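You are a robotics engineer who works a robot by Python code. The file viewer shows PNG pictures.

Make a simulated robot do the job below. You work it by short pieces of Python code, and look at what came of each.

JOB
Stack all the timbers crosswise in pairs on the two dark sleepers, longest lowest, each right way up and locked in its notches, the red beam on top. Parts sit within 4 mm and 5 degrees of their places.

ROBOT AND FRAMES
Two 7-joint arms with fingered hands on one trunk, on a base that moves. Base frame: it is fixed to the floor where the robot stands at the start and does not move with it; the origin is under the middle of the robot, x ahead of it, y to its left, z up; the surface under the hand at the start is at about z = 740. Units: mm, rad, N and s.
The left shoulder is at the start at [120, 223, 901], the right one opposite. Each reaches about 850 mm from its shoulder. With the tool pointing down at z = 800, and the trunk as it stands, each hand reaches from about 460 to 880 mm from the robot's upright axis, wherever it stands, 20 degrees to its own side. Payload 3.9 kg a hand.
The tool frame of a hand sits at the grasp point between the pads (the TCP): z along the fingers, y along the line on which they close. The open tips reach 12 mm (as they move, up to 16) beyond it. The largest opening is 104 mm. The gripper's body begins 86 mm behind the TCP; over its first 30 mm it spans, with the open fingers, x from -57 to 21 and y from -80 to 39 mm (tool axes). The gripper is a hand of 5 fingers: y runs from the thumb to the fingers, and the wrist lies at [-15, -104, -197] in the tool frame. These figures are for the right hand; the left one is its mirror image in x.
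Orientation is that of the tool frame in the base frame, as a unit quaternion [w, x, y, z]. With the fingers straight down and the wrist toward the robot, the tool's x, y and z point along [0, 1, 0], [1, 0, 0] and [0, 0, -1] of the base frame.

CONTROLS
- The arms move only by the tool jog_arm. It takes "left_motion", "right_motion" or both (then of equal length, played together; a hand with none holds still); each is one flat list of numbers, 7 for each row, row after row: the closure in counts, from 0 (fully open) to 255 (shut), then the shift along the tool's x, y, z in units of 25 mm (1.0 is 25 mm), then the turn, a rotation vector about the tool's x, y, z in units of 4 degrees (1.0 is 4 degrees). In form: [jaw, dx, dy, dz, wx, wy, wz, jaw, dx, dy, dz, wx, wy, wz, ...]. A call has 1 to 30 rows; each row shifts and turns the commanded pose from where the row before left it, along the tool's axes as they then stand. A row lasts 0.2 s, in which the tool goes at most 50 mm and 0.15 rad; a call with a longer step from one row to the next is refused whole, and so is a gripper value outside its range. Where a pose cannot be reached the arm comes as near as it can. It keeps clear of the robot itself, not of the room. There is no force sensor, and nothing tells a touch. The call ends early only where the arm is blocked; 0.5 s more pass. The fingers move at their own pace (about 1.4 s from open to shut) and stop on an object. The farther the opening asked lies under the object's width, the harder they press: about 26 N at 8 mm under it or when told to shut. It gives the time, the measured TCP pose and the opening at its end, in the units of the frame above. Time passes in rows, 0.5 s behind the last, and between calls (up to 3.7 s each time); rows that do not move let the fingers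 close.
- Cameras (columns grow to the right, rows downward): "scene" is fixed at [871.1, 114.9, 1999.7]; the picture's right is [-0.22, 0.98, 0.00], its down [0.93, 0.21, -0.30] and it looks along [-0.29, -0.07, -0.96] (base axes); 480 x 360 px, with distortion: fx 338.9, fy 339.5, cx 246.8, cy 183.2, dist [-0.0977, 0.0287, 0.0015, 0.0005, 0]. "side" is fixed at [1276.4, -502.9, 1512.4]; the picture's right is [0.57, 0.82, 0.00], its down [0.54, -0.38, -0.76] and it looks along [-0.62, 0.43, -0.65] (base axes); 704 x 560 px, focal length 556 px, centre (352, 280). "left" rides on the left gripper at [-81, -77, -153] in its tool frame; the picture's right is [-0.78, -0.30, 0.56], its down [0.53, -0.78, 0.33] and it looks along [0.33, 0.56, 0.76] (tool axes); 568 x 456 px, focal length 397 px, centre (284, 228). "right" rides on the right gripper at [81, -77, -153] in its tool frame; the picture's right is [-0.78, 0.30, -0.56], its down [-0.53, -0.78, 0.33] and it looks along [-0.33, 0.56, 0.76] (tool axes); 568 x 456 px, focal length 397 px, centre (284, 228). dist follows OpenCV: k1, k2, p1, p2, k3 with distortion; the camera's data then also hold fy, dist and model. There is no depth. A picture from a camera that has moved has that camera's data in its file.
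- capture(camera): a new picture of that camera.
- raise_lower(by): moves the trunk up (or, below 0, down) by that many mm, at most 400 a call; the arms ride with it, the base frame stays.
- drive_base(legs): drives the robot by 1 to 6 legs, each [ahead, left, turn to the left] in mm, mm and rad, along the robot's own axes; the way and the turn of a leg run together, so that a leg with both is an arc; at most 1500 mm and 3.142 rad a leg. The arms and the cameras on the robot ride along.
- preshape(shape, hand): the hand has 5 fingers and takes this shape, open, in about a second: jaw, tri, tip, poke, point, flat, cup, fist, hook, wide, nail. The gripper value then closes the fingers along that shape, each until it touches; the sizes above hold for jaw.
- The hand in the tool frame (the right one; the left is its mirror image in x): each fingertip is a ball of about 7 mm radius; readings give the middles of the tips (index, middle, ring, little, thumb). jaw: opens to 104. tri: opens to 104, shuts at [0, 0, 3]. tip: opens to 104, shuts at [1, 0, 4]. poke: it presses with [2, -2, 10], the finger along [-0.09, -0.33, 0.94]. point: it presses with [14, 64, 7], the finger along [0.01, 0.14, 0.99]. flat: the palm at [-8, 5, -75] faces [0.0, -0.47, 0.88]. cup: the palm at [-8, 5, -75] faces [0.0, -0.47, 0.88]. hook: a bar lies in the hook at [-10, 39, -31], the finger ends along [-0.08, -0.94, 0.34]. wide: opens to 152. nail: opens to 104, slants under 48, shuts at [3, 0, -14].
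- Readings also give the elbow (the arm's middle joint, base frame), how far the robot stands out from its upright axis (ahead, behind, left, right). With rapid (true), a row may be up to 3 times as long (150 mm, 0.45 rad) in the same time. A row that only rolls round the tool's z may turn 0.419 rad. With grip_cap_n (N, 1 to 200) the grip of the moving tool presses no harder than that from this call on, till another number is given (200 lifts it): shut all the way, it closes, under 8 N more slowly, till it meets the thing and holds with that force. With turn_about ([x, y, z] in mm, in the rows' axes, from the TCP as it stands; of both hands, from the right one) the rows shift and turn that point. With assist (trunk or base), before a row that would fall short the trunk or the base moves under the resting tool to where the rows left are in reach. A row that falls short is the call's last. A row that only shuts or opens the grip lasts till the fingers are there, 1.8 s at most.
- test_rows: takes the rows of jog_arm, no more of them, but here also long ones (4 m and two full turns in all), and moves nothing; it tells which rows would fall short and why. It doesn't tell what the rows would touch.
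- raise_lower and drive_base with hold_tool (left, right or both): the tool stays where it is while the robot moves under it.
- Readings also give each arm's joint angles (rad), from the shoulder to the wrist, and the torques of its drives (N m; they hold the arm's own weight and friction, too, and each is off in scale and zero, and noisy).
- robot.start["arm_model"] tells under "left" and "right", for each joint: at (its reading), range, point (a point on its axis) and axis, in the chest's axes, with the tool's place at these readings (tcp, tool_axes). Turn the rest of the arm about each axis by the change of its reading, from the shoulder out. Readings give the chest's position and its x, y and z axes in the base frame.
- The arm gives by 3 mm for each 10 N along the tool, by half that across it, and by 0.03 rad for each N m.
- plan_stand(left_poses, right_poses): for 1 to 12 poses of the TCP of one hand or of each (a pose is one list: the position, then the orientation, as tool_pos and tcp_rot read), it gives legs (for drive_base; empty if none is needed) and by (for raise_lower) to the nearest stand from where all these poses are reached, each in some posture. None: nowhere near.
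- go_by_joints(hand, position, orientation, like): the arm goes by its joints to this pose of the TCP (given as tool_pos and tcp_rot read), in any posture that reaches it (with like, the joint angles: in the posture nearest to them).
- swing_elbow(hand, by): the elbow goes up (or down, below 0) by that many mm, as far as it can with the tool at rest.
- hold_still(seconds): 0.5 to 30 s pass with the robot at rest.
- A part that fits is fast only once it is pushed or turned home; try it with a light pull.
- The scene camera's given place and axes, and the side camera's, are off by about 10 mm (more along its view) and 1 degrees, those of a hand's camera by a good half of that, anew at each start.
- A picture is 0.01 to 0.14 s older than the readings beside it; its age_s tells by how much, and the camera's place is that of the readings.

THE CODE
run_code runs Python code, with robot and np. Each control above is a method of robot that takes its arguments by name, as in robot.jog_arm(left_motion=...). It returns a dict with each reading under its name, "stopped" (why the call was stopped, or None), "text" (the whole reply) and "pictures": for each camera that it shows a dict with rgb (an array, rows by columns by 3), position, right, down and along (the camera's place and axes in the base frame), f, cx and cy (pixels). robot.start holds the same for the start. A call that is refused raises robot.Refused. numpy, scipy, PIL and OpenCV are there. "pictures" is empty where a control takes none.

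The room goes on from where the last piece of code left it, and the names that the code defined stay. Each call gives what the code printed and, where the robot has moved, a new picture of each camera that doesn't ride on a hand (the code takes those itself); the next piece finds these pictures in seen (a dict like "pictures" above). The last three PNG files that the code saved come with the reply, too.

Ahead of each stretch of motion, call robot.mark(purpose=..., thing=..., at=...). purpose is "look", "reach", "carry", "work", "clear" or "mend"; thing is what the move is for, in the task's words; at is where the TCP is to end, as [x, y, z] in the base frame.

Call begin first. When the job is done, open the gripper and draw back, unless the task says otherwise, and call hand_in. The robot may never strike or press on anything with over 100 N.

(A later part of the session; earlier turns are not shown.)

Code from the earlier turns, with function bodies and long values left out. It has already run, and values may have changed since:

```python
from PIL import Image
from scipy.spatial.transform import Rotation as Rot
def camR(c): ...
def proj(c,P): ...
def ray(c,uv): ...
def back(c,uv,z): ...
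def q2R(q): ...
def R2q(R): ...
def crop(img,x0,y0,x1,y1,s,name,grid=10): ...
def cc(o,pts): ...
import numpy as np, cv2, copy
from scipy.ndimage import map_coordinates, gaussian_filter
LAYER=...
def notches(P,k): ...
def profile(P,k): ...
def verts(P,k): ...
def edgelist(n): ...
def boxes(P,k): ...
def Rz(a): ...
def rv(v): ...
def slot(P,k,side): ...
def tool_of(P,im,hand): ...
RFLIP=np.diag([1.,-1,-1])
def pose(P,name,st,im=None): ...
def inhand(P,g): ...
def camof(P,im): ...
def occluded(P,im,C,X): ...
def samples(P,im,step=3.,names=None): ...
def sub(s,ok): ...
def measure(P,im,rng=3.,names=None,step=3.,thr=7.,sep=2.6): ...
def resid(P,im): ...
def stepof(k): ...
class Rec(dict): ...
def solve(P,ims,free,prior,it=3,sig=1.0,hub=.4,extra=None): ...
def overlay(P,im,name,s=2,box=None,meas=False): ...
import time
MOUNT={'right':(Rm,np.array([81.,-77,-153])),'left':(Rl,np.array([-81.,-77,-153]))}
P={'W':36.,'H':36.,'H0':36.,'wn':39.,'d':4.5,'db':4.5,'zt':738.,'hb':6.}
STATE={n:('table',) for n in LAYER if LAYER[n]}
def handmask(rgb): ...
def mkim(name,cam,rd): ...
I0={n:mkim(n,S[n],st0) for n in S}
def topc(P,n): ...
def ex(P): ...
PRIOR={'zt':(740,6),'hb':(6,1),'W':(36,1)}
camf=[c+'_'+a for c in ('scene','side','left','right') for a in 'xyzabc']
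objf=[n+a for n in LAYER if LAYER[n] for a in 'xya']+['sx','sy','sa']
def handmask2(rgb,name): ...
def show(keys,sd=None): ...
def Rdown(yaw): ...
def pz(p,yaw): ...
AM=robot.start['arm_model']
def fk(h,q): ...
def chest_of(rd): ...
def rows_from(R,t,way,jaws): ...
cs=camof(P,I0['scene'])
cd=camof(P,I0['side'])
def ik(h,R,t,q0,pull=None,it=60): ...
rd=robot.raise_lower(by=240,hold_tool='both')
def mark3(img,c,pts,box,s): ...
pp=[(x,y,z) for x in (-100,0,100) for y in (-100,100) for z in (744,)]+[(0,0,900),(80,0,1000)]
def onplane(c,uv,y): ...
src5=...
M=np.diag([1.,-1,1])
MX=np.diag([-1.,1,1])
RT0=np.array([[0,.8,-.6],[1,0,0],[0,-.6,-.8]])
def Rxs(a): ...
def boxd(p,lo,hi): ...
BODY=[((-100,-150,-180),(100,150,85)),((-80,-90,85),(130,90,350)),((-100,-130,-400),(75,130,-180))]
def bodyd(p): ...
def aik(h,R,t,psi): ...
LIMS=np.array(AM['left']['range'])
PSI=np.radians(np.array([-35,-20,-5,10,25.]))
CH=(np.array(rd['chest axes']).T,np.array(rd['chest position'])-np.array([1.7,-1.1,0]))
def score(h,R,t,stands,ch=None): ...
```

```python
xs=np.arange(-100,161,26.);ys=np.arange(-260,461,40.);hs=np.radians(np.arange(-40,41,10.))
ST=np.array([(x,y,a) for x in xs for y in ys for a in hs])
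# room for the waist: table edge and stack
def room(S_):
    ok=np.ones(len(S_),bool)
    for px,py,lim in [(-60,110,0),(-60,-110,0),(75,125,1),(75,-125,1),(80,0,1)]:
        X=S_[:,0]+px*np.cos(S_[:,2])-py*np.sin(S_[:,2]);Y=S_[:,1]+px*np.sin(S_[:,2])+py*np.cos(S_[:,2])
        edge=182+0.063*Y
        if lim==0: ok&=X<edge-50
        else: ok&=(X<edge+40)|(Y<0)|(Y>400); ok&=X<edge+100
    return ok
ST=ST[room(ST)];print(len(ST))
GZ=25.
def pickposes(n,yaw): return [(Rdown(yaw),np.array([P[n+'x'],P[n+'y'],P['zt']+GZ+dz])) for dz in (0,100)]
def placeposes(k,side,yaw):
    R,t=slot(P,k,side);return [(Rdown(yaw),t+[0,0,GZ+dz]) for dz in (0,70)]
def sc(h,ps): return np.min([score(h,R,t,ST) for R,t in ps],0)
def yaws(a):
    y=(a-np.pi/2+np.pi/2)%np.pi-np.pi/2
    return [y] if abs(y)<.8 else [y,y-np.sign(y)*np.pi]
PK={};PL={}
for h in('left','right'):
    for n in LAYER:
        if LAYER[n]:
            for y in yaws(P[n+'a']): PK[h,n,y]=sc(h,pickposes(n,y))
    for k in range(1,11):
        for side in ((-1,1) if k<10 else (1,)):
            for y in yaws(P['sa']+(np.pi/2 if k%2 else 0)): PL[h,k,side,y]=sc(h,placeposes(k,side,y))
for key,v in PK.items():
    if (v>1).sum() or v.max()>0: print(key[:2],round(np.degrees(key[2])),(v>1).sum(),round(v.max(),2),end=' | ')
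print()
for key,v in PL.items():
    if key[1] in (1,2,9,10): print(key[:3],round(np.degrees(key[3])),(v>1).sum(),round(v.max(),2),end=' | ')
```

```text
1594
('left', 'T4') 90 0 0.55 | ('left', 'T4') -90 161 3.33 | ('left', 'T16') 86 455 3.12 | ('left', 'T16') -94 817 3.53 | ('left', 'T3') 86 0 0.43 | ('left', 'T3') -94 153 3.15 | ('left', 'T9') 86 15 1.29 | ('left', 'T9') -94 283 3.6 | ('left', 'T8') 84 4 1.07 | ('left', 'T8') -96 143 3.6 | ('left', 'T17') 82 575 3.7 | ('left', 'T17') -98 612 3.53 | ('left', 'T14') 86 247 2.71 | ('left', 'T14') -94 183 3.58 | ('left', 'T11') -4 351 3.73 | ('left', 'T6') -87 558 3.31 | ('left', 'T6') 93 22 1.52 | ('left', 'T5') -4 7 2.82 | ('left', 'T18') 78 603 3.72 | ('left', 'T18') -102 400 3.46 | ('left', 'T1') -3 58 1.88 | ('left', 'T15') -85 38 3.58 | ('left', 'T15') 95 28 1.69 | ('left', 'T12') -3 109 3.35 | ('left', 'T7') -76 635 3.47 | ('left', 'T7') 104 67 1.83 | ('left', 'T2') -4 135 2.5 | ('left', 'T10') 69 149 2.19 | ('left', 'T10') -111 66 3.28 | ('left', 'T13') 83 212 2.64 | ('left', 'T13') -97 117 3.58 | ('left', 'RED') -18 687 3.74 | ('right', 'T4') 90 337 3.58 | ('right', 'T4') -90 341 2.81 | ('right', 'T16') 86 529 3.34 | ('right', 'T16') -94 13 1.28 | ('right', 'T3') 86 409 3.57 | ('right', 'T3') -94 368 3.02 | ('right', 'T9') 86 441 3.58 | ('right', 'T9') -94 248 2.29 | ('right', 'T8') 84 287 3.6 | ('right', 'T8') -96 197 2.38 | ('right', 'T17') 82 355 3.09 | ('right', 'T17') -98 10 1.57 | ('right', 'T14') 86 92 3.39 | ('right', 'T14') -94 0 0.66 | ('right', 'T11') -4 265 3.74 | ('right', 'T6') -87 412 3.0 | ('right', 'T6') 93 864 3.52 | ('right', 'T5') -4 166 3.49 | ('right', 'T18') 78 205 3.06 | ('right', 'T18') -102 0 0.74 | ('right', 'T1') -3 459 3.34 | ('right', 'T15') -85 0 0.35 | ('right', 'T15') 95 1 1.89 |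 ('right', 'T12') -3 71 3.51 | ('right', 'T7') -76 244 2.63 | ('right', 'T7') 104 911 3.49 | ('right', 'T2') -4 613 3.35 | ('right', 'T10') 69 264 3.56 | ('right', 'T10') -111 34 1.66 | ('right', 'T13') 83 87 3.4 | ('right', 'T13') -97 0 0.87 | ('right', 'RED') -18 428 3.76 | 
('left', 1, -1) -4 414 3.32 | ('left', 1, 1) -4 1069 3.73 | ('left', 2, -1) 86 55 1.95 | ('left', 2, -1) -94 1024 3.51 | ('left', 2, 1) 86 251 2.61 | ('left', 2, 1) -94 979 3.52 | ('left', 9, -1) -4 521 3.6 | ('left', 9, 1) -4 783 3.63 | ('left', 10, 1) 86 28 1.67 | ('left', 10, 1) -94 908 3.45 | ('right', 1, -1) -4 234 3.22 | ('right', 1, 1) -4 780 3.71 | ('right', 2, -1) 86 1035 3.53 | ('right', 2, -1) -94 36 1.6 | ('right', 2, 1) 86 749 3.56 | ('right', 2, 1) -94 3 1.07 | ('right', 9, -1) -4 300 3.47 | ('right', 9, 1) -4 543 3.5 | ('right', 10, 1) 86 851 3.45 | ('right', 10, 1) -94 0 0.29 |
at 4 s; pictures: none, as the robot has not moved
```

```python
def plan_all(seq_layers,start,done=(),thr=1.2,used=()):
    D=np.linalg.norm(ST[:,None,:2]-ST[None,:,:2],axis=-1)/400+np.abs(ST[:,None,2]-ST[None,:,2])/.7
    D=D+(D>0)*1.0
    V=np.linalg.norm(ST[:,:2]-start[:2],axis=1)/400+np.abs(ST[:,2]-start[2])/.7
    V=np.where(V<.12,0,V+1);H_=[[] for _ in ST]
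    def step(V,H_,s,tag):
        ok=np.where(s>thr)[0]
        V2=np.full(len(ST),1e9);H2=[None]*len(ST)
        if len(ok)==0: return V2,H2
        fin=np.where(V<1e8)[0]
        if len(fin)==0: return V2,H2
        C=V[fin,None]+D[np.ix_(fin,ok)];j=C.argmin(0)
        V2[ok]=C.min(0)+.25*np.maximum(0,2.5-s[ok])
        for o,jj in zip(ok,j): H2[o]=H_[fin[jj]]+[(tag,o,s[o])]
        return V2,H2
    def merge(L):
        Vs=np.array([l[0] for l in L]);j=Vs.argmin(0);return Vs.min(0),[L[jj][1][i] for i,jj in enumerate(j)]
    def one(V,H_,n,k,side):
        L=[]
        for (h,nn,y),s in PK.items():
            if nn!=n or s.max()<thr: continue
            out=(y<-.8 if h=='right' else y>.8)
            V1,H1=step(V+.7*out,H_,s,('pick',n,h,y))
            for (h2,k2,s2,y2),s_ in PL.items():
                if (h2,k2,s2)!=(h,k,side) or (y2<-.8 if h=='right' else y2>.8): continue
                L.append(step(V1+.1*abs(y2-y),H1,s_,('place',n,h,y2,side)))
        return merge(L)
    for k in seq_layers:
        ns=[n for n in LAYER if LAYER[n]==k and n not in done];L=[]
        if len(ns)==1: V,H_=one(V,H_,ns[0],k,1 if k==10 else -used[0]);continue
        for a,b in (ns,ns[::-1]):
            for side in(-1,1):
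                V1,H1=one(V,H_,a,k,side);L.append(one(V1,H1,b,k,-side))
        V,H_=merge(L)
    i=V.argmin();return V[i],H_[i]
t=time.time();c,pl=plan_all(range(1,11),np.array([0,0,0.]));print(c,time.time()-t)
last=None
for tag,o,s in pl:
    print(('DRIVE %s'%np.round([ST[o,0],ST[o,1],np.degrees(ST[o,2])]) if o!=last else '').ljust(26),tag[:3],round(np.degrees(tag[3])),tag[4:],round(s,1));last=o
```

```text
22.74551515906322 2.2961599826812744
DRIVE [-22. -20.   0.]     ('pick', 'T16', 'left') -94 () 2.5
DRIVE [-22. -60.  30.]     ('place', 'T16', 'left') -4 (-1,) 1.7
                           ('pick', 'T4', 'right') 90 () 2.7
                           ('place', 'T4', 'right') -4 (1,) 2.5
                           ('pick', 'T3', 'right') 86 () 2.6
                           ('place', 'T3', 'right') 86 (-1,) 2.8
                           ('pick', 'T9', 'right') 86 () 3.3
                           ('place', 'T9', 'right') 86 (1,) 2.4
                           ('pick', 'T17', 'left') 82 () 2.0
                           ('place', 'T17', 'left') -4 (-1,) 1.8
                           ('pick', 'T8', 'right') 84 () 1.9
                           ('place', 'T8', 'right') -4 (1,) 2.4
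DRIVE [134.  60.  10.]     ('pick', 'T14', 'left') 86 () 2.0
                           ('place', 'T14', 'left') -94 (-1,) 1.3
                           ('pick', 'T11', 'right') -4 () 1.5
                           ('place', 'T11', 'right') 86 (1,) 2.3
                           ('pick', 'T5', 'right') -4 () 1.6
DRIVE [  4. 220. -10.]     ('place', 'T5', 'right') -4 (-1,) 1.2
                           ('pick', 'T6', 'right') 93 () 2.9
                           ('place', 'T6', 'right') -4 (1,) 2.8
                           ('pick', 'T18', 'left') -102 () 2.3
                           ('place', 'T18', 'left') -94 (-1,) 3.1
                           ('pick', 'T1', 'right') -3 () 2.8
                           ('place', 'T1', 'right') 86 (1,) 3.1
DRIVE [160. 340. -20.]     ('pick', 'T15', 'left') -85 () 2.5
DRIVE [134. 260.  10.]     ('place', 'T15', 'left') -4 (1,) 1.4
                           ('pick', 'T12', 'right') -3 () 1.4
DRIVE [ 56. 260. -30.]     ('place', 'T12', 'right') -4 (-1,) 1.2
                           ('pick', 'T7', 'right') 104 () 3.0
                           ('place', 'T7', 'right') 86 (-1,) 3.4
                           ('pick', 'T2', 'right') -4 () 2.8
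                           ('place', 'T2', 'right') 86 (1,) 2.2
                           ('pick', 'T13', 'left') -97 () 1.9
DRIVE [108. 220.   0.]     ('place', 'T13', 'left') -4 (1,) 1.2
                           ('pick', 'T10', 'right') 69 () 1.3
DRIVE [  4. 180. -10.]     ('place', 'T10', 'right') -4 (-1,) 1.5
                           ('pick', 'RED', 'left') -18 () 2.5
                           ('place', 'RED', 'left') -94 (1,) 2.4
at 4 s; pictures: none, as the robot has not moved
```

```python
src6=r'''
from scipy.spatial.transform import Slerp
LAST={'rd':None};JAW={'left':0,'right':0}
def cur(h): rd=LAST['rd'];return q2R(rd[h+'_tcp_rot']),np.array(rd[h+'_tool_pos'],float)
def yaw_of(R): return np.arctan2(R[1,1],R[0,1])
def smooth(u): u=np.clip(u,0,1);return u*u*(3-2*u)
def path(R0_,t0,R1,pts,turn=(0,1),rad=60,vmax=44,wmax=.135,ease=3,vend=None):
    """flowing path through pts with rounded corners; the turn lies in the given share of its length"""
    Pn=[np.array(t0,float)]+[np.array(p,float) for p in pts];D=[Pn[0]]
    for i in range(1,len(Pn)-1):
        a,b,c=Pn[i-1:i+2];l1=np.linalg.norm(b-a);l2=np.linalg.norm(c-b)
        r1=min(rad,l1*(.5 if i>1 else .7));r2=min(rad,l2*(.5 if i<len(Pn)-2 else .8))
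        p0=b+(a-b)*r1/max(l1,1e-6);p2=b+(c-b)*r2/max(l2,1e-6)
        for u in np.linspace(0,1,15): D.append((1-u)**2*p0+2*u*(1-u)*b+u*u*p2)
    D.append(Pn[-1]);D=np.array(D);s=np.r_[0,np.cumsum(np.linalg.norm(np.diff(D,axis=0),axis=1)+1e-9)]
    u=np.linspace(0,1,600);X=np.stack([np.interp(u*s[-1],s,D[:,i]) for i in range(3)],1)
    w=Rot.from_matrix(R1@R0_.T).as_rotvec();x=np.clip((u-turn[0])/(turn[1]-turn[0]),0,1);f=.5*x+.5*smooth(x)
    c=np.r_[0,np.cumsum(np.maximum(np.linalg.norm(np.diff(X,axis=0),axis=1)/vmax,np.diff(f)*np.linalg.norm(w)/wmax)+1e-9)]
    n=max(1,int(np.ceil(c[-1])))
    while True:
        i=np.arange(n)+.5;v=np.minimum(1,np.minimum((i+.3)/ease,(n-i+.3)/ease)) if ease else np.ones(n)
        if v.sum()>=c[-1]: break
        n+=1
    cs_=np.cumsum(v)/v.sum()*c[-1];uu=np.interp(cs_,c,u)
    return [(rv(w*np.interp(a,u,f))@R0_,np.array([np.interp(a,u,X[:,i]) for i in range(3)])) for a in uu]
def brief(rd,hs=('left','right')):
    for h in hs:
        R=q2R(rd[h+'_tcp_rot'])
        print(h,rd[h+'_tool_pos'],'yaw %.1f'%np.degrees(yaw_of(R)),'tilt',np.round(np.degrees(R[:2,2]),2),'w',rd[h+'_gripper_width'],'q',np.round(rd[h+'_joint angles'],2).tolist(),'elbow',rd[h+'_elbow'])
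    print('t',rd['time'],'base',rd['robot x, y, heading'],'chest',rd['chest position'],'stopped',rd['stopped'])
def motions(ways,jaws,start=None):
    n=max(len(w) for w in ways.values());kw={}
    for h,w in ways.items():
        w=w+[w[-1]]*(n-len(w));j=jaws.get(h,JAW[h]) if jaws else JAW[h]
        j=[j]*n if np.isscalar(j) else list(j)+[j[-1]]*(n-len(j))
        R,t=(start or {}).get(h) or cur(h);kw[h+'_motion']=rows_from(R,t,w,j)
    return kw
def test(ways,jaws=None,start=None):
    r=robot.test_rows(**motions(ways,jaws,start));ok='fall short' not in r['text']
    if not ok: print(r['text'])
    return ok
def go(ways,jaws=None,start=None,check=True,**k):
    kw=motions(ways,jaws,start)
    if check and not test(ways,jaws,start): raise RuntimeError('out of reach')
    rd=robot.jog_arm(**kw,**k);LAST['rd']=rd
    for h in ways: JAW[h]=kw[h+'_motion'][-7]
    if rd['stopped']: print('STOPPED',rd['text']);raise RuntimeError('stopped')
    return rd
IMS=[]
def snap(name):
    r=robot.capture(camera=name)
    if 'left_tool_pos' in r: LAST['rd']=r
    cam=r['pictures'][name];im=mkim(name,cam,LAST['rd']);im['mask']=handmask2(cam['rgb'],name);im['full']=LAST['rd']
    if name=='scene': im['sig']=1.5
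    IMS.append(im);return im
def cnt(w): return float(np.clip(round(255*(1-w/104.)),0,255))
'''
open('lib6.py','w').write(src6);exec(src6)
LAST['rd']=rd
n='T16';h='left';yaw=P[n+'a']-np.pi/2
tg=np.array([P[n+'x'],P[n+'y'],P['zt']+GZ])
R,t=cur(h);w=path(R,t,Rdown(yaw),[tg+[0,0,65]]);print(len(w))
robot.mark(purpose='reach',thing='longest timber',at=tg.tolist())
rd=go({h:w},{h:cnt(62)});brief(rd)
im=snap(h);print(LAST['rd'].keys());print(rd['left_fingertips'])
print(im['tools'][h][1]-im['rd'][h][1],Rot.from_matrix(im['tools'][h][0]@im['rd'][h][0].T).as_rotvec(), im['tools'][h][1]-tg)
overlay(P,im,'c1.png',2)
```

```text
15
left [385.5, 416.8, 834.8] yaw -93.8 tilt [0.12 0.11] w 62.8 q [1.6, 1.26, -2.05, 1.4, 2.37, -1.16, -1.84] elbow [137.1, 528.7, 1171.6]
right [433.6, -53.5, 991.5] yaw -0.0 tilt [-0.08 -0.08] w 103.4 q [1.7, 0.53, -1.65, 2.12, -2.16, 1.52, -1.52] elbow [309.0, -373.1, 1207.2]
t 8.4 base [1.7, -1.1, 0.001] chest [-18.5, 2.4, 1181.4] stopped None
dict_keys(['stopped', 'text', 'time', 'left_tool_pos', 'left_tcp_rot', 'left_gripper_width', 'left_shape', 'left_fingertips', 'left_joint angles', 'left_joint torques', 'left_elbow', 'right_tool_pos', 'right_tcp_rot', 'right_gripper_width', 'right_shape', 'right_fingertips', 'right_joint angles', 'right_joint torques', 'right_elbow', "left joints allow a turn about the tool's z of", 'trunk travel left (down, up)', 'robot x, y, heading', 'stands out', 'chest position', 'chest axes', 'pictures'])
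[[-5.8, 38.0, 3.6], [10.4, 37.7, 4.2], [27.0, 38.5, -0.4], [43.0, 40.1, -11.5], [-0.1, -39.0, 3.6]]
[ 1.25563603 -0.85624383 -1.12347329] [ 0.00220045 -0.00076629 -0.00146284] [-0.9151726  -1.8746369  64.94643817]
at 8 s; pictures: scene, side, c1.png
```

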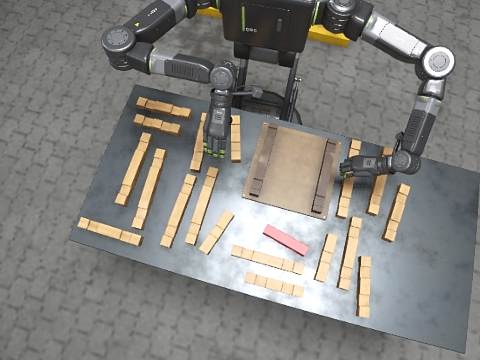

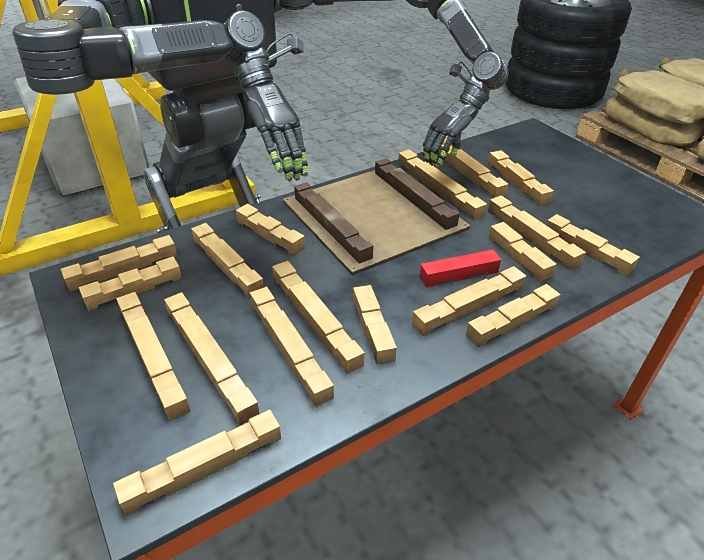

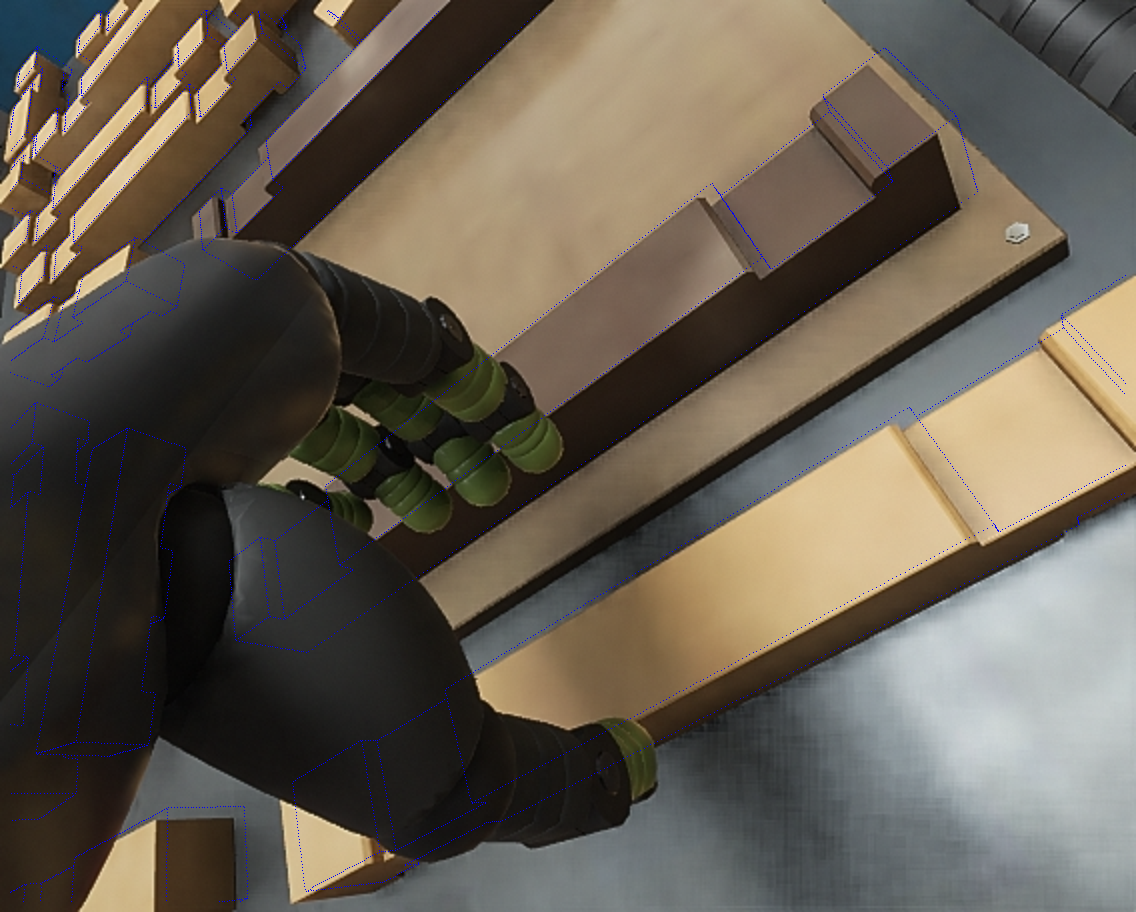

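```python
src7=r'''
def profile(P,k):
    L=P['L%d'%k]/2;H=P['H'] if k else P['H0'];h=P['wn']/2;d=P['d'];db=P['db'];c=P['ch'];cz=P['cz'];e=P['eh'];ez=P['ez']
    bot,top=notches(P,k)
    v=[(-L,0)]
    for b in bot: v+=[(b-h-e,0),(b-h,ez),(b-h,db),(b+h,db),(b+h,ez),(b+h+e,0)]
    v+=[(L,0),(L,H)]
    for t in top[::-1]: v+=[(t+h+c,H),(t+h,H-cz),(t+h,H-d),(t-h,H-d),(t-h,H-cz),(t-h-c,H)]
    v+=[(-L,H)]
    return np.array(v)
def boxes(P,k):
    L=P['L%d'%k]/2;H=P['H'] if k else P['H0'];h=P['wn']/2;d=P['d'];db=P['db'];W=P['W']/2;c=P['ch'];cz=P['cz'];e_=P['eh'];ez=P['ez']
    bot,top=notches(P,k)
    B=[((-L,-W,db if bot else 0),(L,W,H-d if top else H))]
    for ns,z0,z1,hh in ((bot,ez,db+.5,h),(bot,0,db,h+e_),(top,H-d-.5,H-cz,h),(top,H-d,H,h+c)):
        if ns:
            e=[-L]+[x for b in ns for x in (b-hh,b+hh)]+[L]
            for i in range(0,len(e),2): B.append(((e[i],-W,z0),(e[i+1],W,z1)))
    return np.array(B)
def freeim(im,sp=.7,sr=.0015):
    i=im['id']+im['name'][0];ks=[i+'_'+a for a in 'xyzabc']
    for k in ks:
        P.setdefault(k,0.);PRIOR[k]=(0,sp if k[-1] in 'xyz' else sr)
    return ks
def stats(ims): print([(im['name'],len(resid(P,im)),round(float(np.median(np.abs(resid(P,im)))),2)) for im in ims if im.get('meas') is not None])
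'''
open('lib7.py','w').write(src7);exec(src7)
P.update(ch=2.,cz=2.,eh=1.,ez=1.,wn=38.)
PRIOR.update(ch=(2,1),cz=(2,1),eh=(1,1.5),ez=(1,1.5),d=(7,1),db=(7,1),hb=(12,2))
ks=freeim(im,5,.01)
for rng,nm in ((10,['T16','SL','SR']),(6,['T16','SL','SR']),(3,None)):
    measure(P,im,rng,nm,sep=6 if rng>5 else 2.6);solve(P,[im],ks,PRIOR,it=4,hub=rng/3);stats([im]);show(ks)
overlay(P,im,'c1.png',2,meas=True)
crop(im['cam']['rgb'],330,20,500,160,8,'c2.png');crop(im['cam']['rgb'],420,140,568,300,8,'c3.png')
```

```text
[('left', 686, 0.35)]
i5l_x -1.34, i5l_y -1.58, i5l_z -1.87, i5l_a -0.0053, i5l_b 0.0122, i5l_c -0.0053
[('left', 657, 0.28)]
i5l_x -2.01, i5l_y -1.41, i5l_z -1.14, i5l_a -0.0031, i5l_b 0.0064, i5l_c -0.0028
[('left', 1110, 0.31)]
i5l_x -2.21, i5l_y -1.50, i5l_z -1.41, i5l_a -0.0040, i5l_b 0.0055, i5l_c -0.0037
at 8 s; pictures: c1.png, c2.png, c3.png
```

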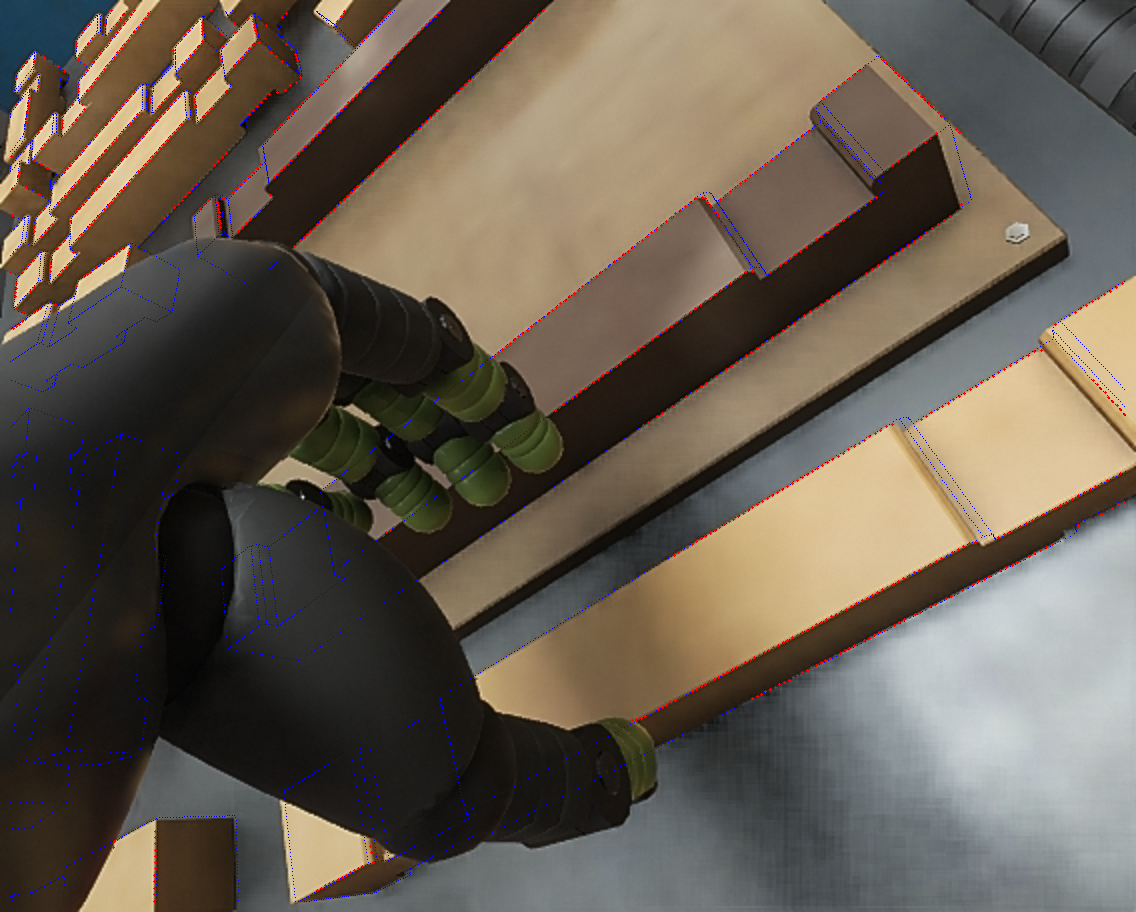

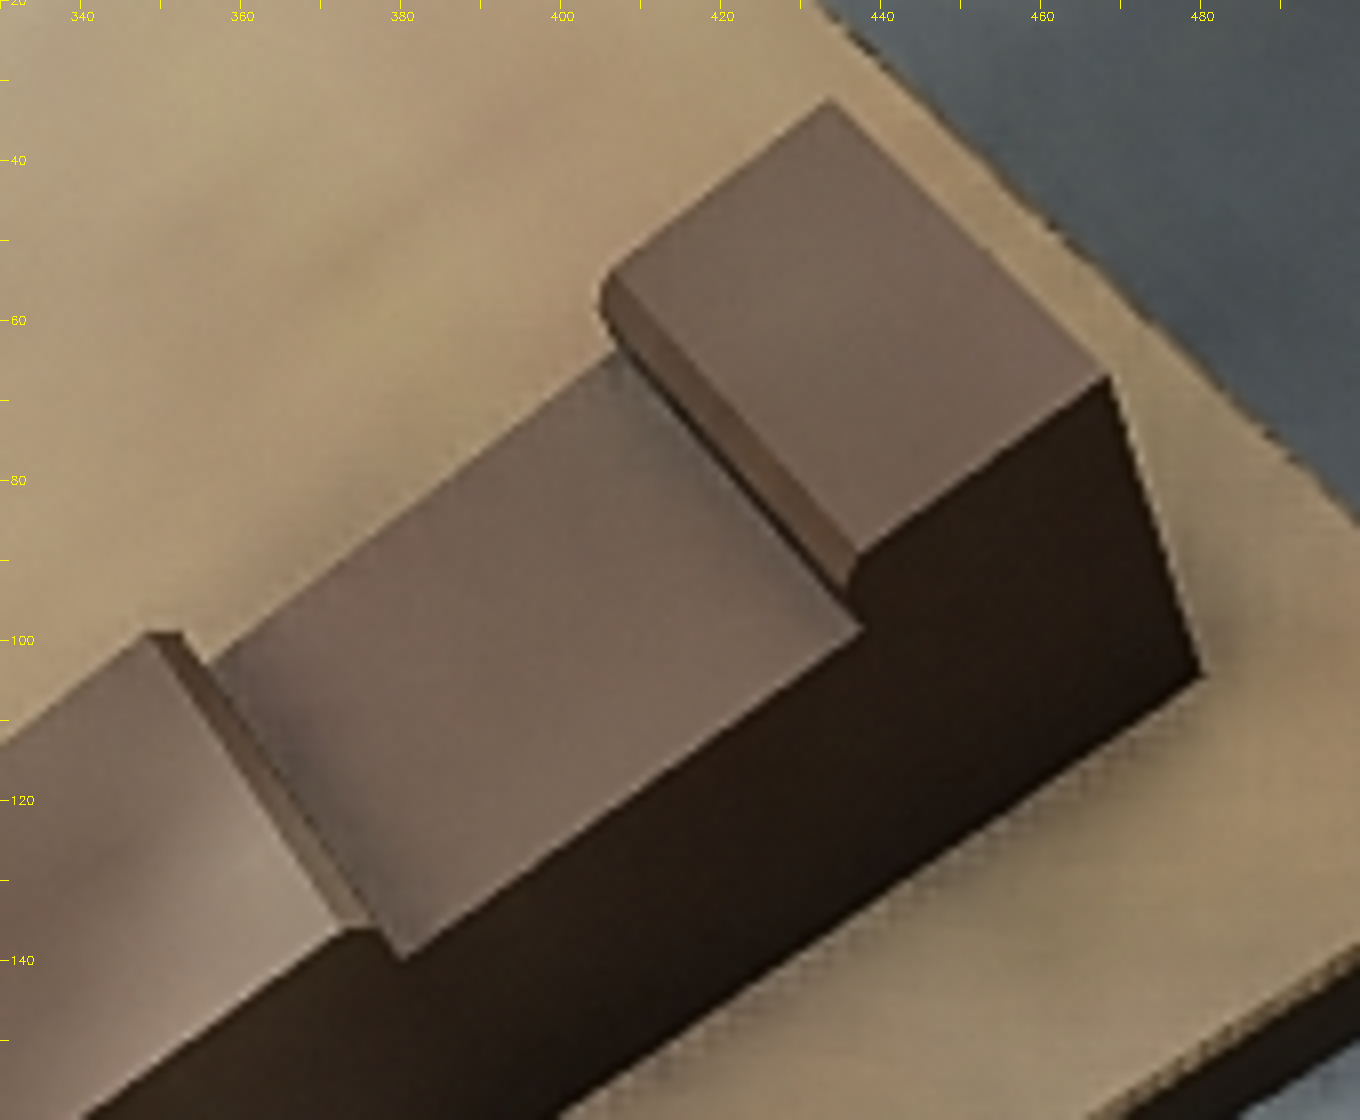

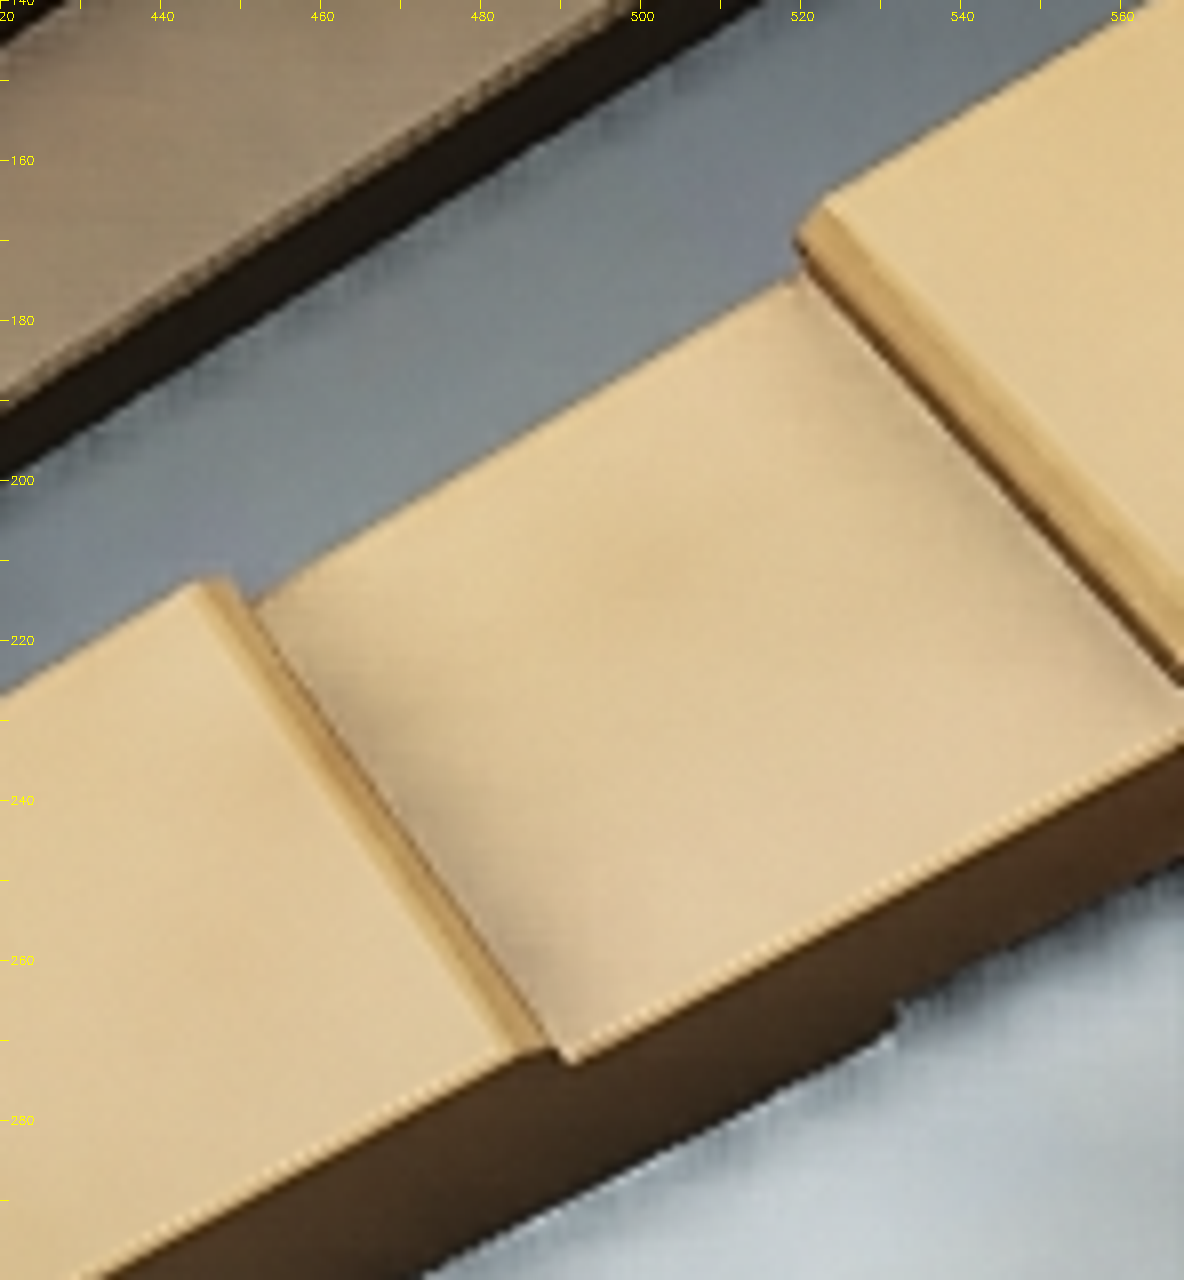

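```python
im5=im
def loc(P,n,s,w,z,im):
    R,t=pose(P,n,im['state'][n],im);return R@np.array([s,w*P['W']/2,z])+t
A2=(330,20,8);A3=(420,140,8)
def ex2(P):
    h=P['wn']/2;c=P['ch'];cz=P['cz'];H0=P['H0'];H=P['H'];d=P['d'];L0=P['L0']/2;p1=P['p1'];p2=P['p2']
    L=[('SL',-L0,1,H0,A2,(1110,375)),('SL',-L0,-1,H0,A2,(830,98)),('SL',-L0,1,0,A2,(1205,677)),
    ('SL',-p1-h-c,1,H0,A2,(858,555)),('SL',-p1-h-c,-1,H0,A2,(612,270)),('SL',-p1-h,1,H0-d,A2,(864,630)),('SL',-p1-h,-1,H0-cz,A2,(599,300)),('SL',-p1-h,1,H0-cz,A2,(846,588)),
    ('SL',-p1+h,1,H0-d,A2,(403,961)),('SL',-p1+h+c,1,H0,A2,(345,930)),('SL',-p1+h+c,-1,H0,A2,(148,633)),('SL',-p1+h,1,H0-cz,A2,(378,930)),('SL',-p1+h,-1,H0-cz,A2,(182,634)),
    ('T16',-p2-h-c,-1,H,A3,(828,197)),('T16',-p2-h,-1,H-cz,A3,(793,238)),('T16',-p2+h+c,-1,H,A3,(193,580)),('T16',-p2+h,-1,H-cz,A3,(228,577)),
    ('T16',-p2+h+c,1,H,A3,(515,1050)),('T16',-p2+h,1,H-cz,A3,(552,1049)),('T16',-p2+h,1,H-d,A3,(571,1065)),('T16',P['L1']/2,1,H,(0,0,2),(289,902))]
    cam=camof(P,im5)
    return ((proj(cam,[loc(P,*l[:4],im5) for l in L])-np.array([cc(l[4],[l[5]])[0] for l in L]))/.35).ravel()
def exseq(P):
    st=(P['L1']-P['L9'])/8
    return np.array([P['L%d'%k]-(P['L1']-st*(k-1)) for k in range(2,9)]+[P['p%d'%k]-(P['p0']-st/2*k) for k in range(1,10)])/.1
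dimf=['L%d'%k for k in range(11)]+['p%d'%k for k in range(10)]+['W','H','H0','wn','d','db','zt','hb','ch','cz','eh','ez']
CAL=list(I0.values())+[im5]
imf=[]
for i_ in CAL:
    if i_['name'] in MOUNT: imf+=freeim(i_)
for i_ in I0.values(): measure(P,i_,1.5)
im5['meas']=None
exall=lambda P:np.r_[ex2(P),exseq(P)]
sd=solve(P,CAL,camf+objf+dimf+imf,PRIOR,it=4,extra=exall);print(np.std(ex2(P))*.35)
for rng in (2.5,1.5):
    for i_ in CAL: measure(P,i_,rng)
    sd=solve(P,CAL,camf+objf+dimf+imf,PRIOR,it=3,extra=exall);stats(CAL)
print(np.std(ex2(P))*.35)
show(camf,sd);show(dimf+['sx','sy','sa','T16x','T16y','T16a'],sd);show(imf,sd)
a=overlay(P,im5,None,2)
for p in np.array(im5['full']['left_fingertips']):
    Rt,tt=tool_of(P,im5,'left');c_=camof(P,im5);X=Rt@p+tt;u=proj(c_,X)[0]*2;r_=7*c_['f']/np.linalg.norm(X-c_['position'])*2
    cv2.circle(a,(int(u[0]),int(u[1])),int(r_),(255,0,0),1)
Image.fromarray(a).save('c1.png')
```

```text
0.28208595399364583
[('scene', 520, 0.09), ('right', 1029, 0.12), ('left', 1035, 0.06), ('side', 1926, 0.13), ('left', 1224, 0.13)]
[('scene', 517, 0.09), ('right', 1025, 0.12), ('left', 1033, 0.06), ('side', 1926, 0.13), ('left', 1222, 0.13)]
0.3257722066751901
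scene_x -2.68±4.96, scene_y -4.48±4.47, scene_z -3.84±3.49, scene_a -0.0005±0.0039, scene_b -0.0075±0.0033, scene_c -0.0120±0.0031, side_x -2.35±3.70, side_y -3.96±3.67, side_z 7.91±2.64, side_a 0.0046±0.0009, side_b -0.0161±0.0023, side_c 0.0047±0.0020, left_x 4.25±0.84, left_y 1.55±0.83, left_z 7.41±2.32, left_a 0.0057±0.0020, left_b -0.0050±0.0016, left_c -0.0026±0.0024, right_x -5.73±1.58, right_y 6.64±1.55, right_z -4.29±2.32, right_a -0.0046±0.0024, right_b 0.0130±0.0023, right_c -0.0006±0.0026
L0 299.67±0.88, L1 316.09±0.94, L2 298.14±0.88, L3 280.19±0.82, L4 262.24±0.77, L5 244.29±0.73, L6 226.35±0.69, L7 208.40±0.66, L8 190.44±0.63, L9 172.51±0.62, L10 169.58±0.74, p0 119.92±0.35, p1 110.95±0.32, p2 102.00±0.31, p3 93.00±0.30, p4 84.03±0.28, p5 75.06±0.28, p6 66.08±0.28, p7 57.11±0.28, p8 48.14±0.29, p9 39.18±0.29, W 36.15±0.11, H 35.60±0.18, H0 35.57±0.15, wn 37.80±0.16, d 7.01±0.09, db 7.33±0.25, zt 744.69±2.58, hb 12.01±0.23, ch 1.88±0.07, cz 2.20±0.14, eh 1.00±1.50, ez 1.00±1.50, sx 394.19±0.93, sy 200.29±0.97, sa -0.0637±0.0030, T16x 390.97±0.72, T16y 415.65±0.72, T16a -0.0656±0.0030
i2r_x 0.22±0.69, i2r_y -0.19±0.69, i2r_z 0.14±0.69, i2r_a 0.0008±0.0015, i2r_b 0.0004±0.0015, i2r_c 0.0003±0.0015, i3l_x 0.00±0.69, i3l_y 0.31±0.69, i3l_z -0.36±0.62, i3l_a 0.0004±0.0013, i3l_b 0.0010±0.0013, i3l_c 0.0001±0.0011, i5l_x -0.17±0.69, i5l_y -0.04±0.69, i5l_z 0.12±0.62, i5l_a -0.0006±0.0012, i5l_b 0.0005±0.0013, i5l_c -0.0001±0.0011
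at 8 s; pictures: c1.png
```

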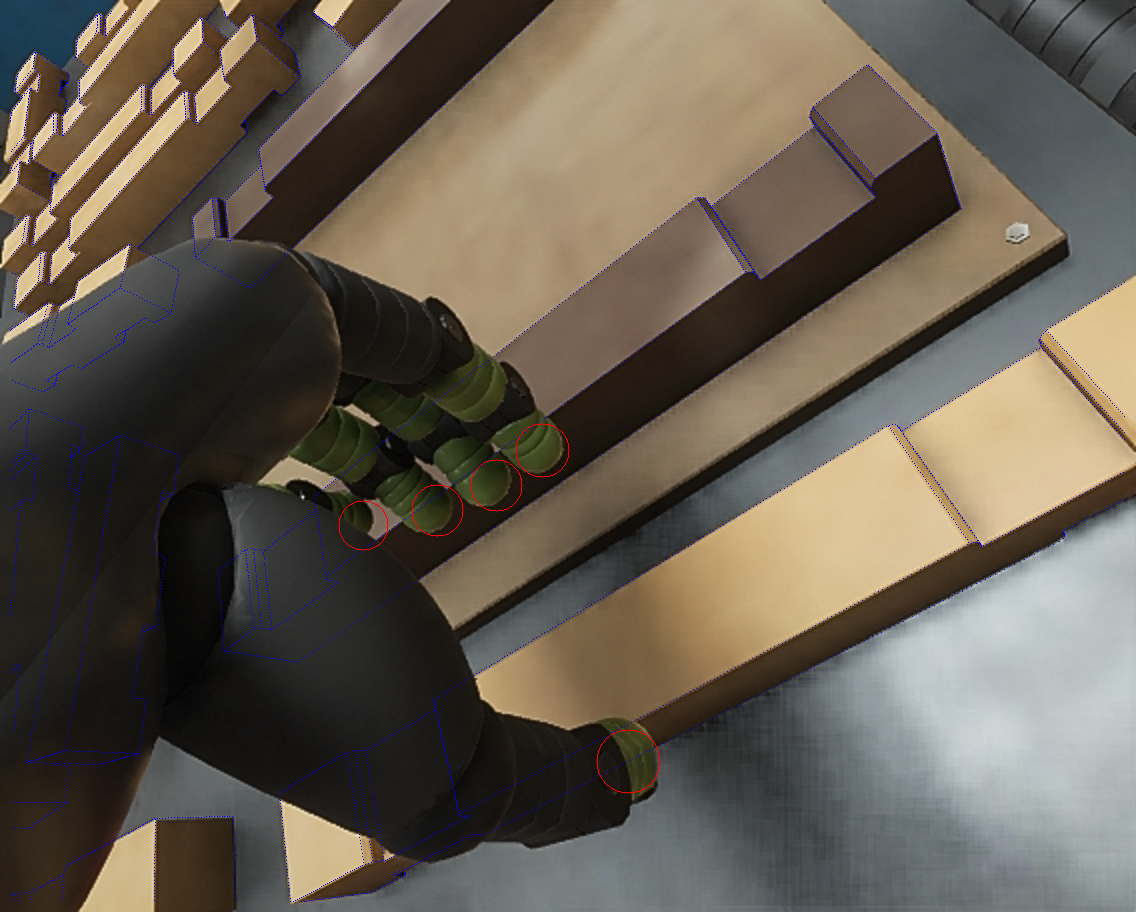

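```python
P.update(W=36.,H=36.,H0=36.,wn=38.,d=7.,db=7.,hb=12.,ch=2.,cz=2.,L0=300.,L10=170.)
for k in range(1,10): P['L%d'%k]=316.-18*(k-1)
for k in range(10): P['p%d'%k]=120.-9*k
def extip(P):
    Rt,tt=tool_of(P,im5,'left');c_=camof(P,im5)
    X=np.array(im5['full']['left_fingertips'])[:3]@Rt.T+tt
    return ((proj(c_,X)-np.array([(536,447),(485,480),(427,508)])/2)/3).ravel()
for i_ in CAL: measure(P,i_,1.5)
sd=solve(P,CAL,camf+objf+['zt']+imf,PRIOR,it=3,extra=extip);stats(CAL);show(camf,sd);show(['zt','sx','sy','sa','T16x','T16y','T16a'],sd)
def best(h,im):
    """tool pose now: readings and picture together"""
    return tool_of(P,im,h)
n='T16';h='left';tg=np.array([P[n+'x'],P[n+'y'],P['zt']+GZ]);yaw=P[n+'a']-np.pi/2
R,t=best(h,im5);print(t,tg)
w=path(R,t,Rdown(yaw),[tg+[0,0,30],tg],turn=(0,.5),vmax=24,ease=2);print(len(w))
rd=go({h:w+[w[-1]]*2},{h:[cnt(62)]*len(w)+[cnt(62),255]},start={h:(R,t)});brief(rd,[h]);print(rd['left_fingertips'])
im=snap(h);overlay(P,im,'c1.png',2)
```

```text
[('scene', 524, 0.1), ('right', 1032, 0.15), ('left', 1027, 0.09), ('side', 1918, 0.16), ('left', 1226, 0.14)]
scene_x -3.40±4.83, scene_y -5.08±4.44, scene_z -6.04±2.05, scene_a 0.0001±0.0038, scene_b -0.0077±0.0033, scene_c -0.0119±0.0031, side_x -2.91±2.79, side_y -4.85±2.57, side_z 5.15±1.69, side_a 0.0048±0.0009, side_b -0.0167±0.0022, side_c 0.0050±0.0019, left_x 3.87±0.72, left_y 1.70±0.74, left_z 10.12±1.23, left_a 0.0067±0.0020, left_b -0.0050±0.0016, left_c -0.0030±0.0024, right_x -6.22±1.11, right_y 6.93±1.52, right_z -1.59±1.53, right_a -0.0038±0.0024, right_b 0.0137±0.0023, right_c -0.0003±0.0026
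zt 741.34±1.30, sx 393.94±0.91, sy 199.89±0.67, sa -0.0639±0.0029, T16x 390.62±0.70, T16y 415.61±0.66, T16a -0.0642±0.0029
[386.5173376  415.75135082 833.933216  ] [390.61596464 415.60841088 766.33521832]
5
left [391.5, 416.7, 767.7] yaw -93.4 tilt [ 0. -0.] w 24.8 q [1.4, 1.15, -2.01, 1.25, 2.45, -1.07, -1.97] elbow [164.2, 514.1, 1140.8]
t 11.9 base [1.7, -1.1, 0.001] chest [-18.2, 2.3, 1181.4] stopped None
[[-6.3, 21.2, 4.1], [11.8, 20.9, 3.5], [27.4, 20.1, 0.0], [42.7, 16.7, -12.1], [-2.2, -23.8, 3.0]]
at 12 s; pictures: scene, side, c1.png
```

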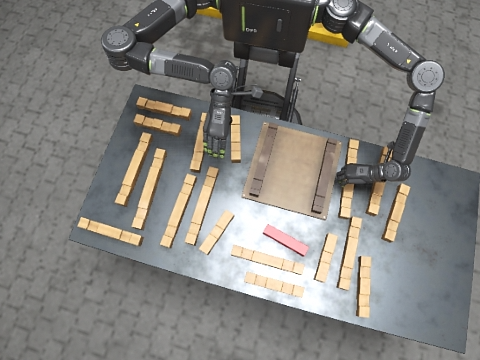

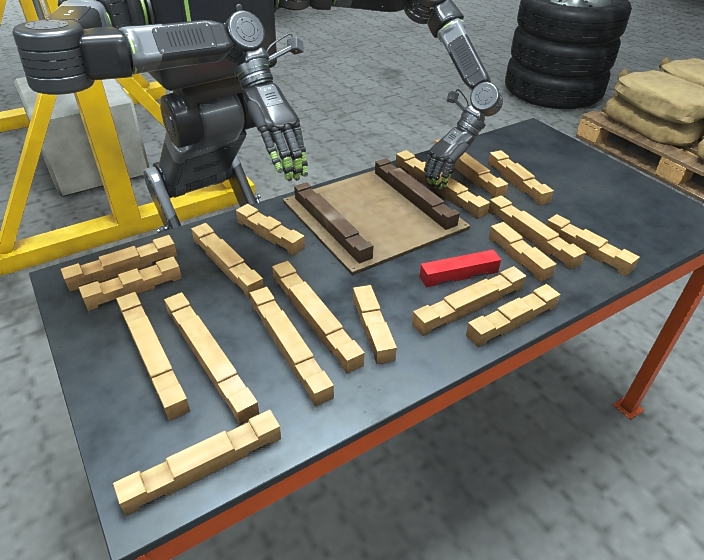

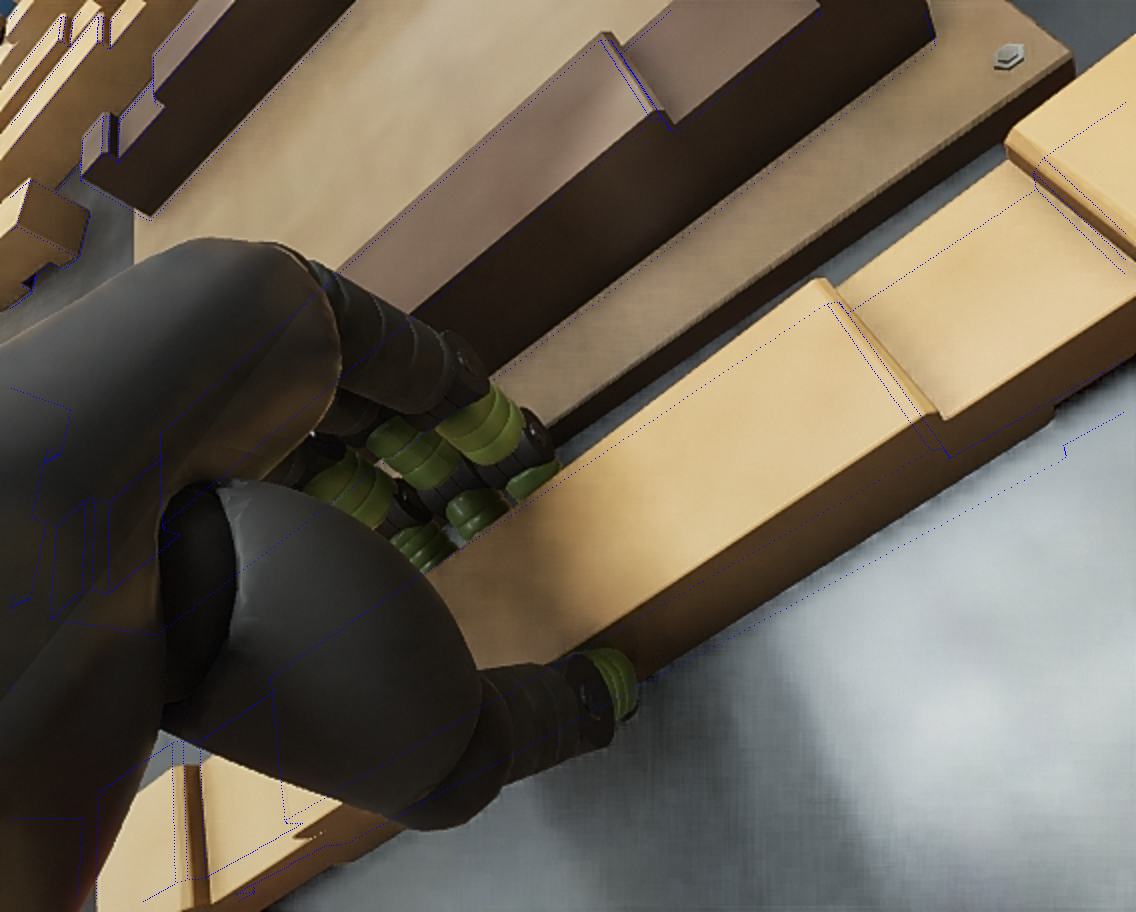

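```python
src8=r'''
def gradimg(im,sg):
    k='gr%g'%sg
    if k not in im:
        a=im['cam']['rgb'].astype(float)
        im[k]=(np.stack([gaussian_filter(a[...,i],sg,order=(0,1)) for i in range(3)],-1)*sg,np.stack([gaussian_filter(a[...,i],sg,order=(1,0)) for i in range(3)],-1)*sg)
    return im[k]
def pts3(P,im,s):
    X=np.zeros((len(s['f']),3));items=list(im['state'].items())
    for oi in np.unique(s['oi']):
        name,st=items[oi];R,t=pose(P,name,st,im);V=verts(P,LAYER[name])@R.T+t;m=s['oi']==oi
        X[m]=V[s['a'][m]]*(1-s['f'][m,None])+V[s['b'][m]]*s['f'][m,None]
    return X
def coarse(P,ims,names,keys,sds,sgs=(4,2.5,1.5),N=1500,seed=0):
    """random search on the edge response, with the projection taken as linear in the keys"""
    rs=np.random.RandomState(seed);sds=np.array(sds,float);x0=np.array([P[k] for k in keys]);sd0=sds.copy()
    for sg in sgs:
        data=[]
        for im in ims:
            s=samples(P,im,5.,names)
            if s is None: continue
            s=sub(s,~im['mask'][s['uv'][:,1].astype(int),s['uv'][:,0].astype(int)])
            if len(s['f'])==0: continue
            J=[]
            for k in keys:
                h=stepof(k);P[k]+=h;J.append((proj(camof(P,im),pts3(P,im,s))-s['uv'])/h);P[k]-=h
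            data.append((im,s,np.array(J)))
        mu=np.zeros(len(keys));cov=np.diag(sds**2);xc=np.array([P[k] for k in keys])
        for it in range(4):
            D=rs.multivariate_normal(mu,cov,N);D[0]=mu;sc=np.zeros(N)
            for im,s,J in data:
                gx,gy=gradimg(im,sg);uv=s['uv'][None]+np.einsum('nk,kmj->nmj',D,J)
                u=np.clip(uv[...,0].astype(int),0,gx.shape[1]-1);v=np.clip(uv[...,1].astype(int),0,gx.shape[0]-1)
                g=np.sqrt(((gx[v,u]*s['n'][None,:,0,None]+gy[v,u]*s['n'][None,:,1,None])**2).mean(-1))
                sc+=(g/(g+8)*~im['mask'][v,u]).sum(1)
            sc-=.5*(((xc+D-x0)/sd0)**2).sum(1)
            e=D[np.argsort(-sc)[:N//25]];mu=e.mean(0);cov=np.cov(e.T)*1.5+np.diag((sds*.03)**2)
        for k,m in zip(keys,mu): P[k]+=m
        sds=sds*.45
def hold(n,h,im):
    """the timber, as it lay, is now in the hand"""
    Rt,tt=tool_of(P,im,h);R,t=pose(P,n,STATE[n],im)
    if (Rt.T@R)[0,0]<0: R=R@np.diag([-1.,-1,1])
    c=Rt.T@(t+R@np.array([0,0,P['H']/2])-tt);w=Rot.from_matrix(Rt.T@R@RFLIP).as_rotvec()
    g=im['id']+'g'
    for a,v in zip('xyzabc',np.r_[c,w]): P[g+a]=v
    STATE[n]=('held',h,g);im['state']=dict(STATE);return [g+a for a in 'xyzabc']
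def regrip(n,im):
    _,h,g0=STATE[n];g=im['id']+'g'
    for a in 'xyzabc': P[g+a]=P[g0+a]
    STATE[n]=('held',h,g);im['state']=dict(STATE);return [g+a for a in 'xyzabc']
def fit_held(n,ims,gk,sds=(2,2,2,.03,.03,.06),rngs=(3,2,1.5)):
    for k,s_ in zip(gk,sds): PRIOR[k]=(P[k],s_)
    coarse(P,ims,[n],gk,sds)
    for rng in rngs:
        for im in ims: measure(P,im,rng,[n])
        sd=solve(P,ims,gk,PRIOR,it=3,hub=max(.4,rng/4))
    return sd
'''
open('lib8.py','w').write(src8);exec(src8)
im6=im
gk=hold('T16','left',im6);show(gk)
t=time.time();sd=fit_held('T16',[im6],gk);print(time.time()-t);show(gk,sd);stats([im6])
overlay(P,im6,'c1.png',2,meas=True)
```

```text
i6gx 0.57, i6gy -2.19, i6gz 8.16, i6ga -0.0010, i6gb -0.0009, i6gc 0.0045
3.3899574279785156
i6gx -0.95±0.07, i6gy -1.46±0.06, i6gz 7.48±0.10, i6ga -0.0066±0.0018, i6gb -0.0012±0.0012, i6gc -0.0595±0.0008
[('left', 524, 0.17)]
at 12 s; pictures: c1.png
```

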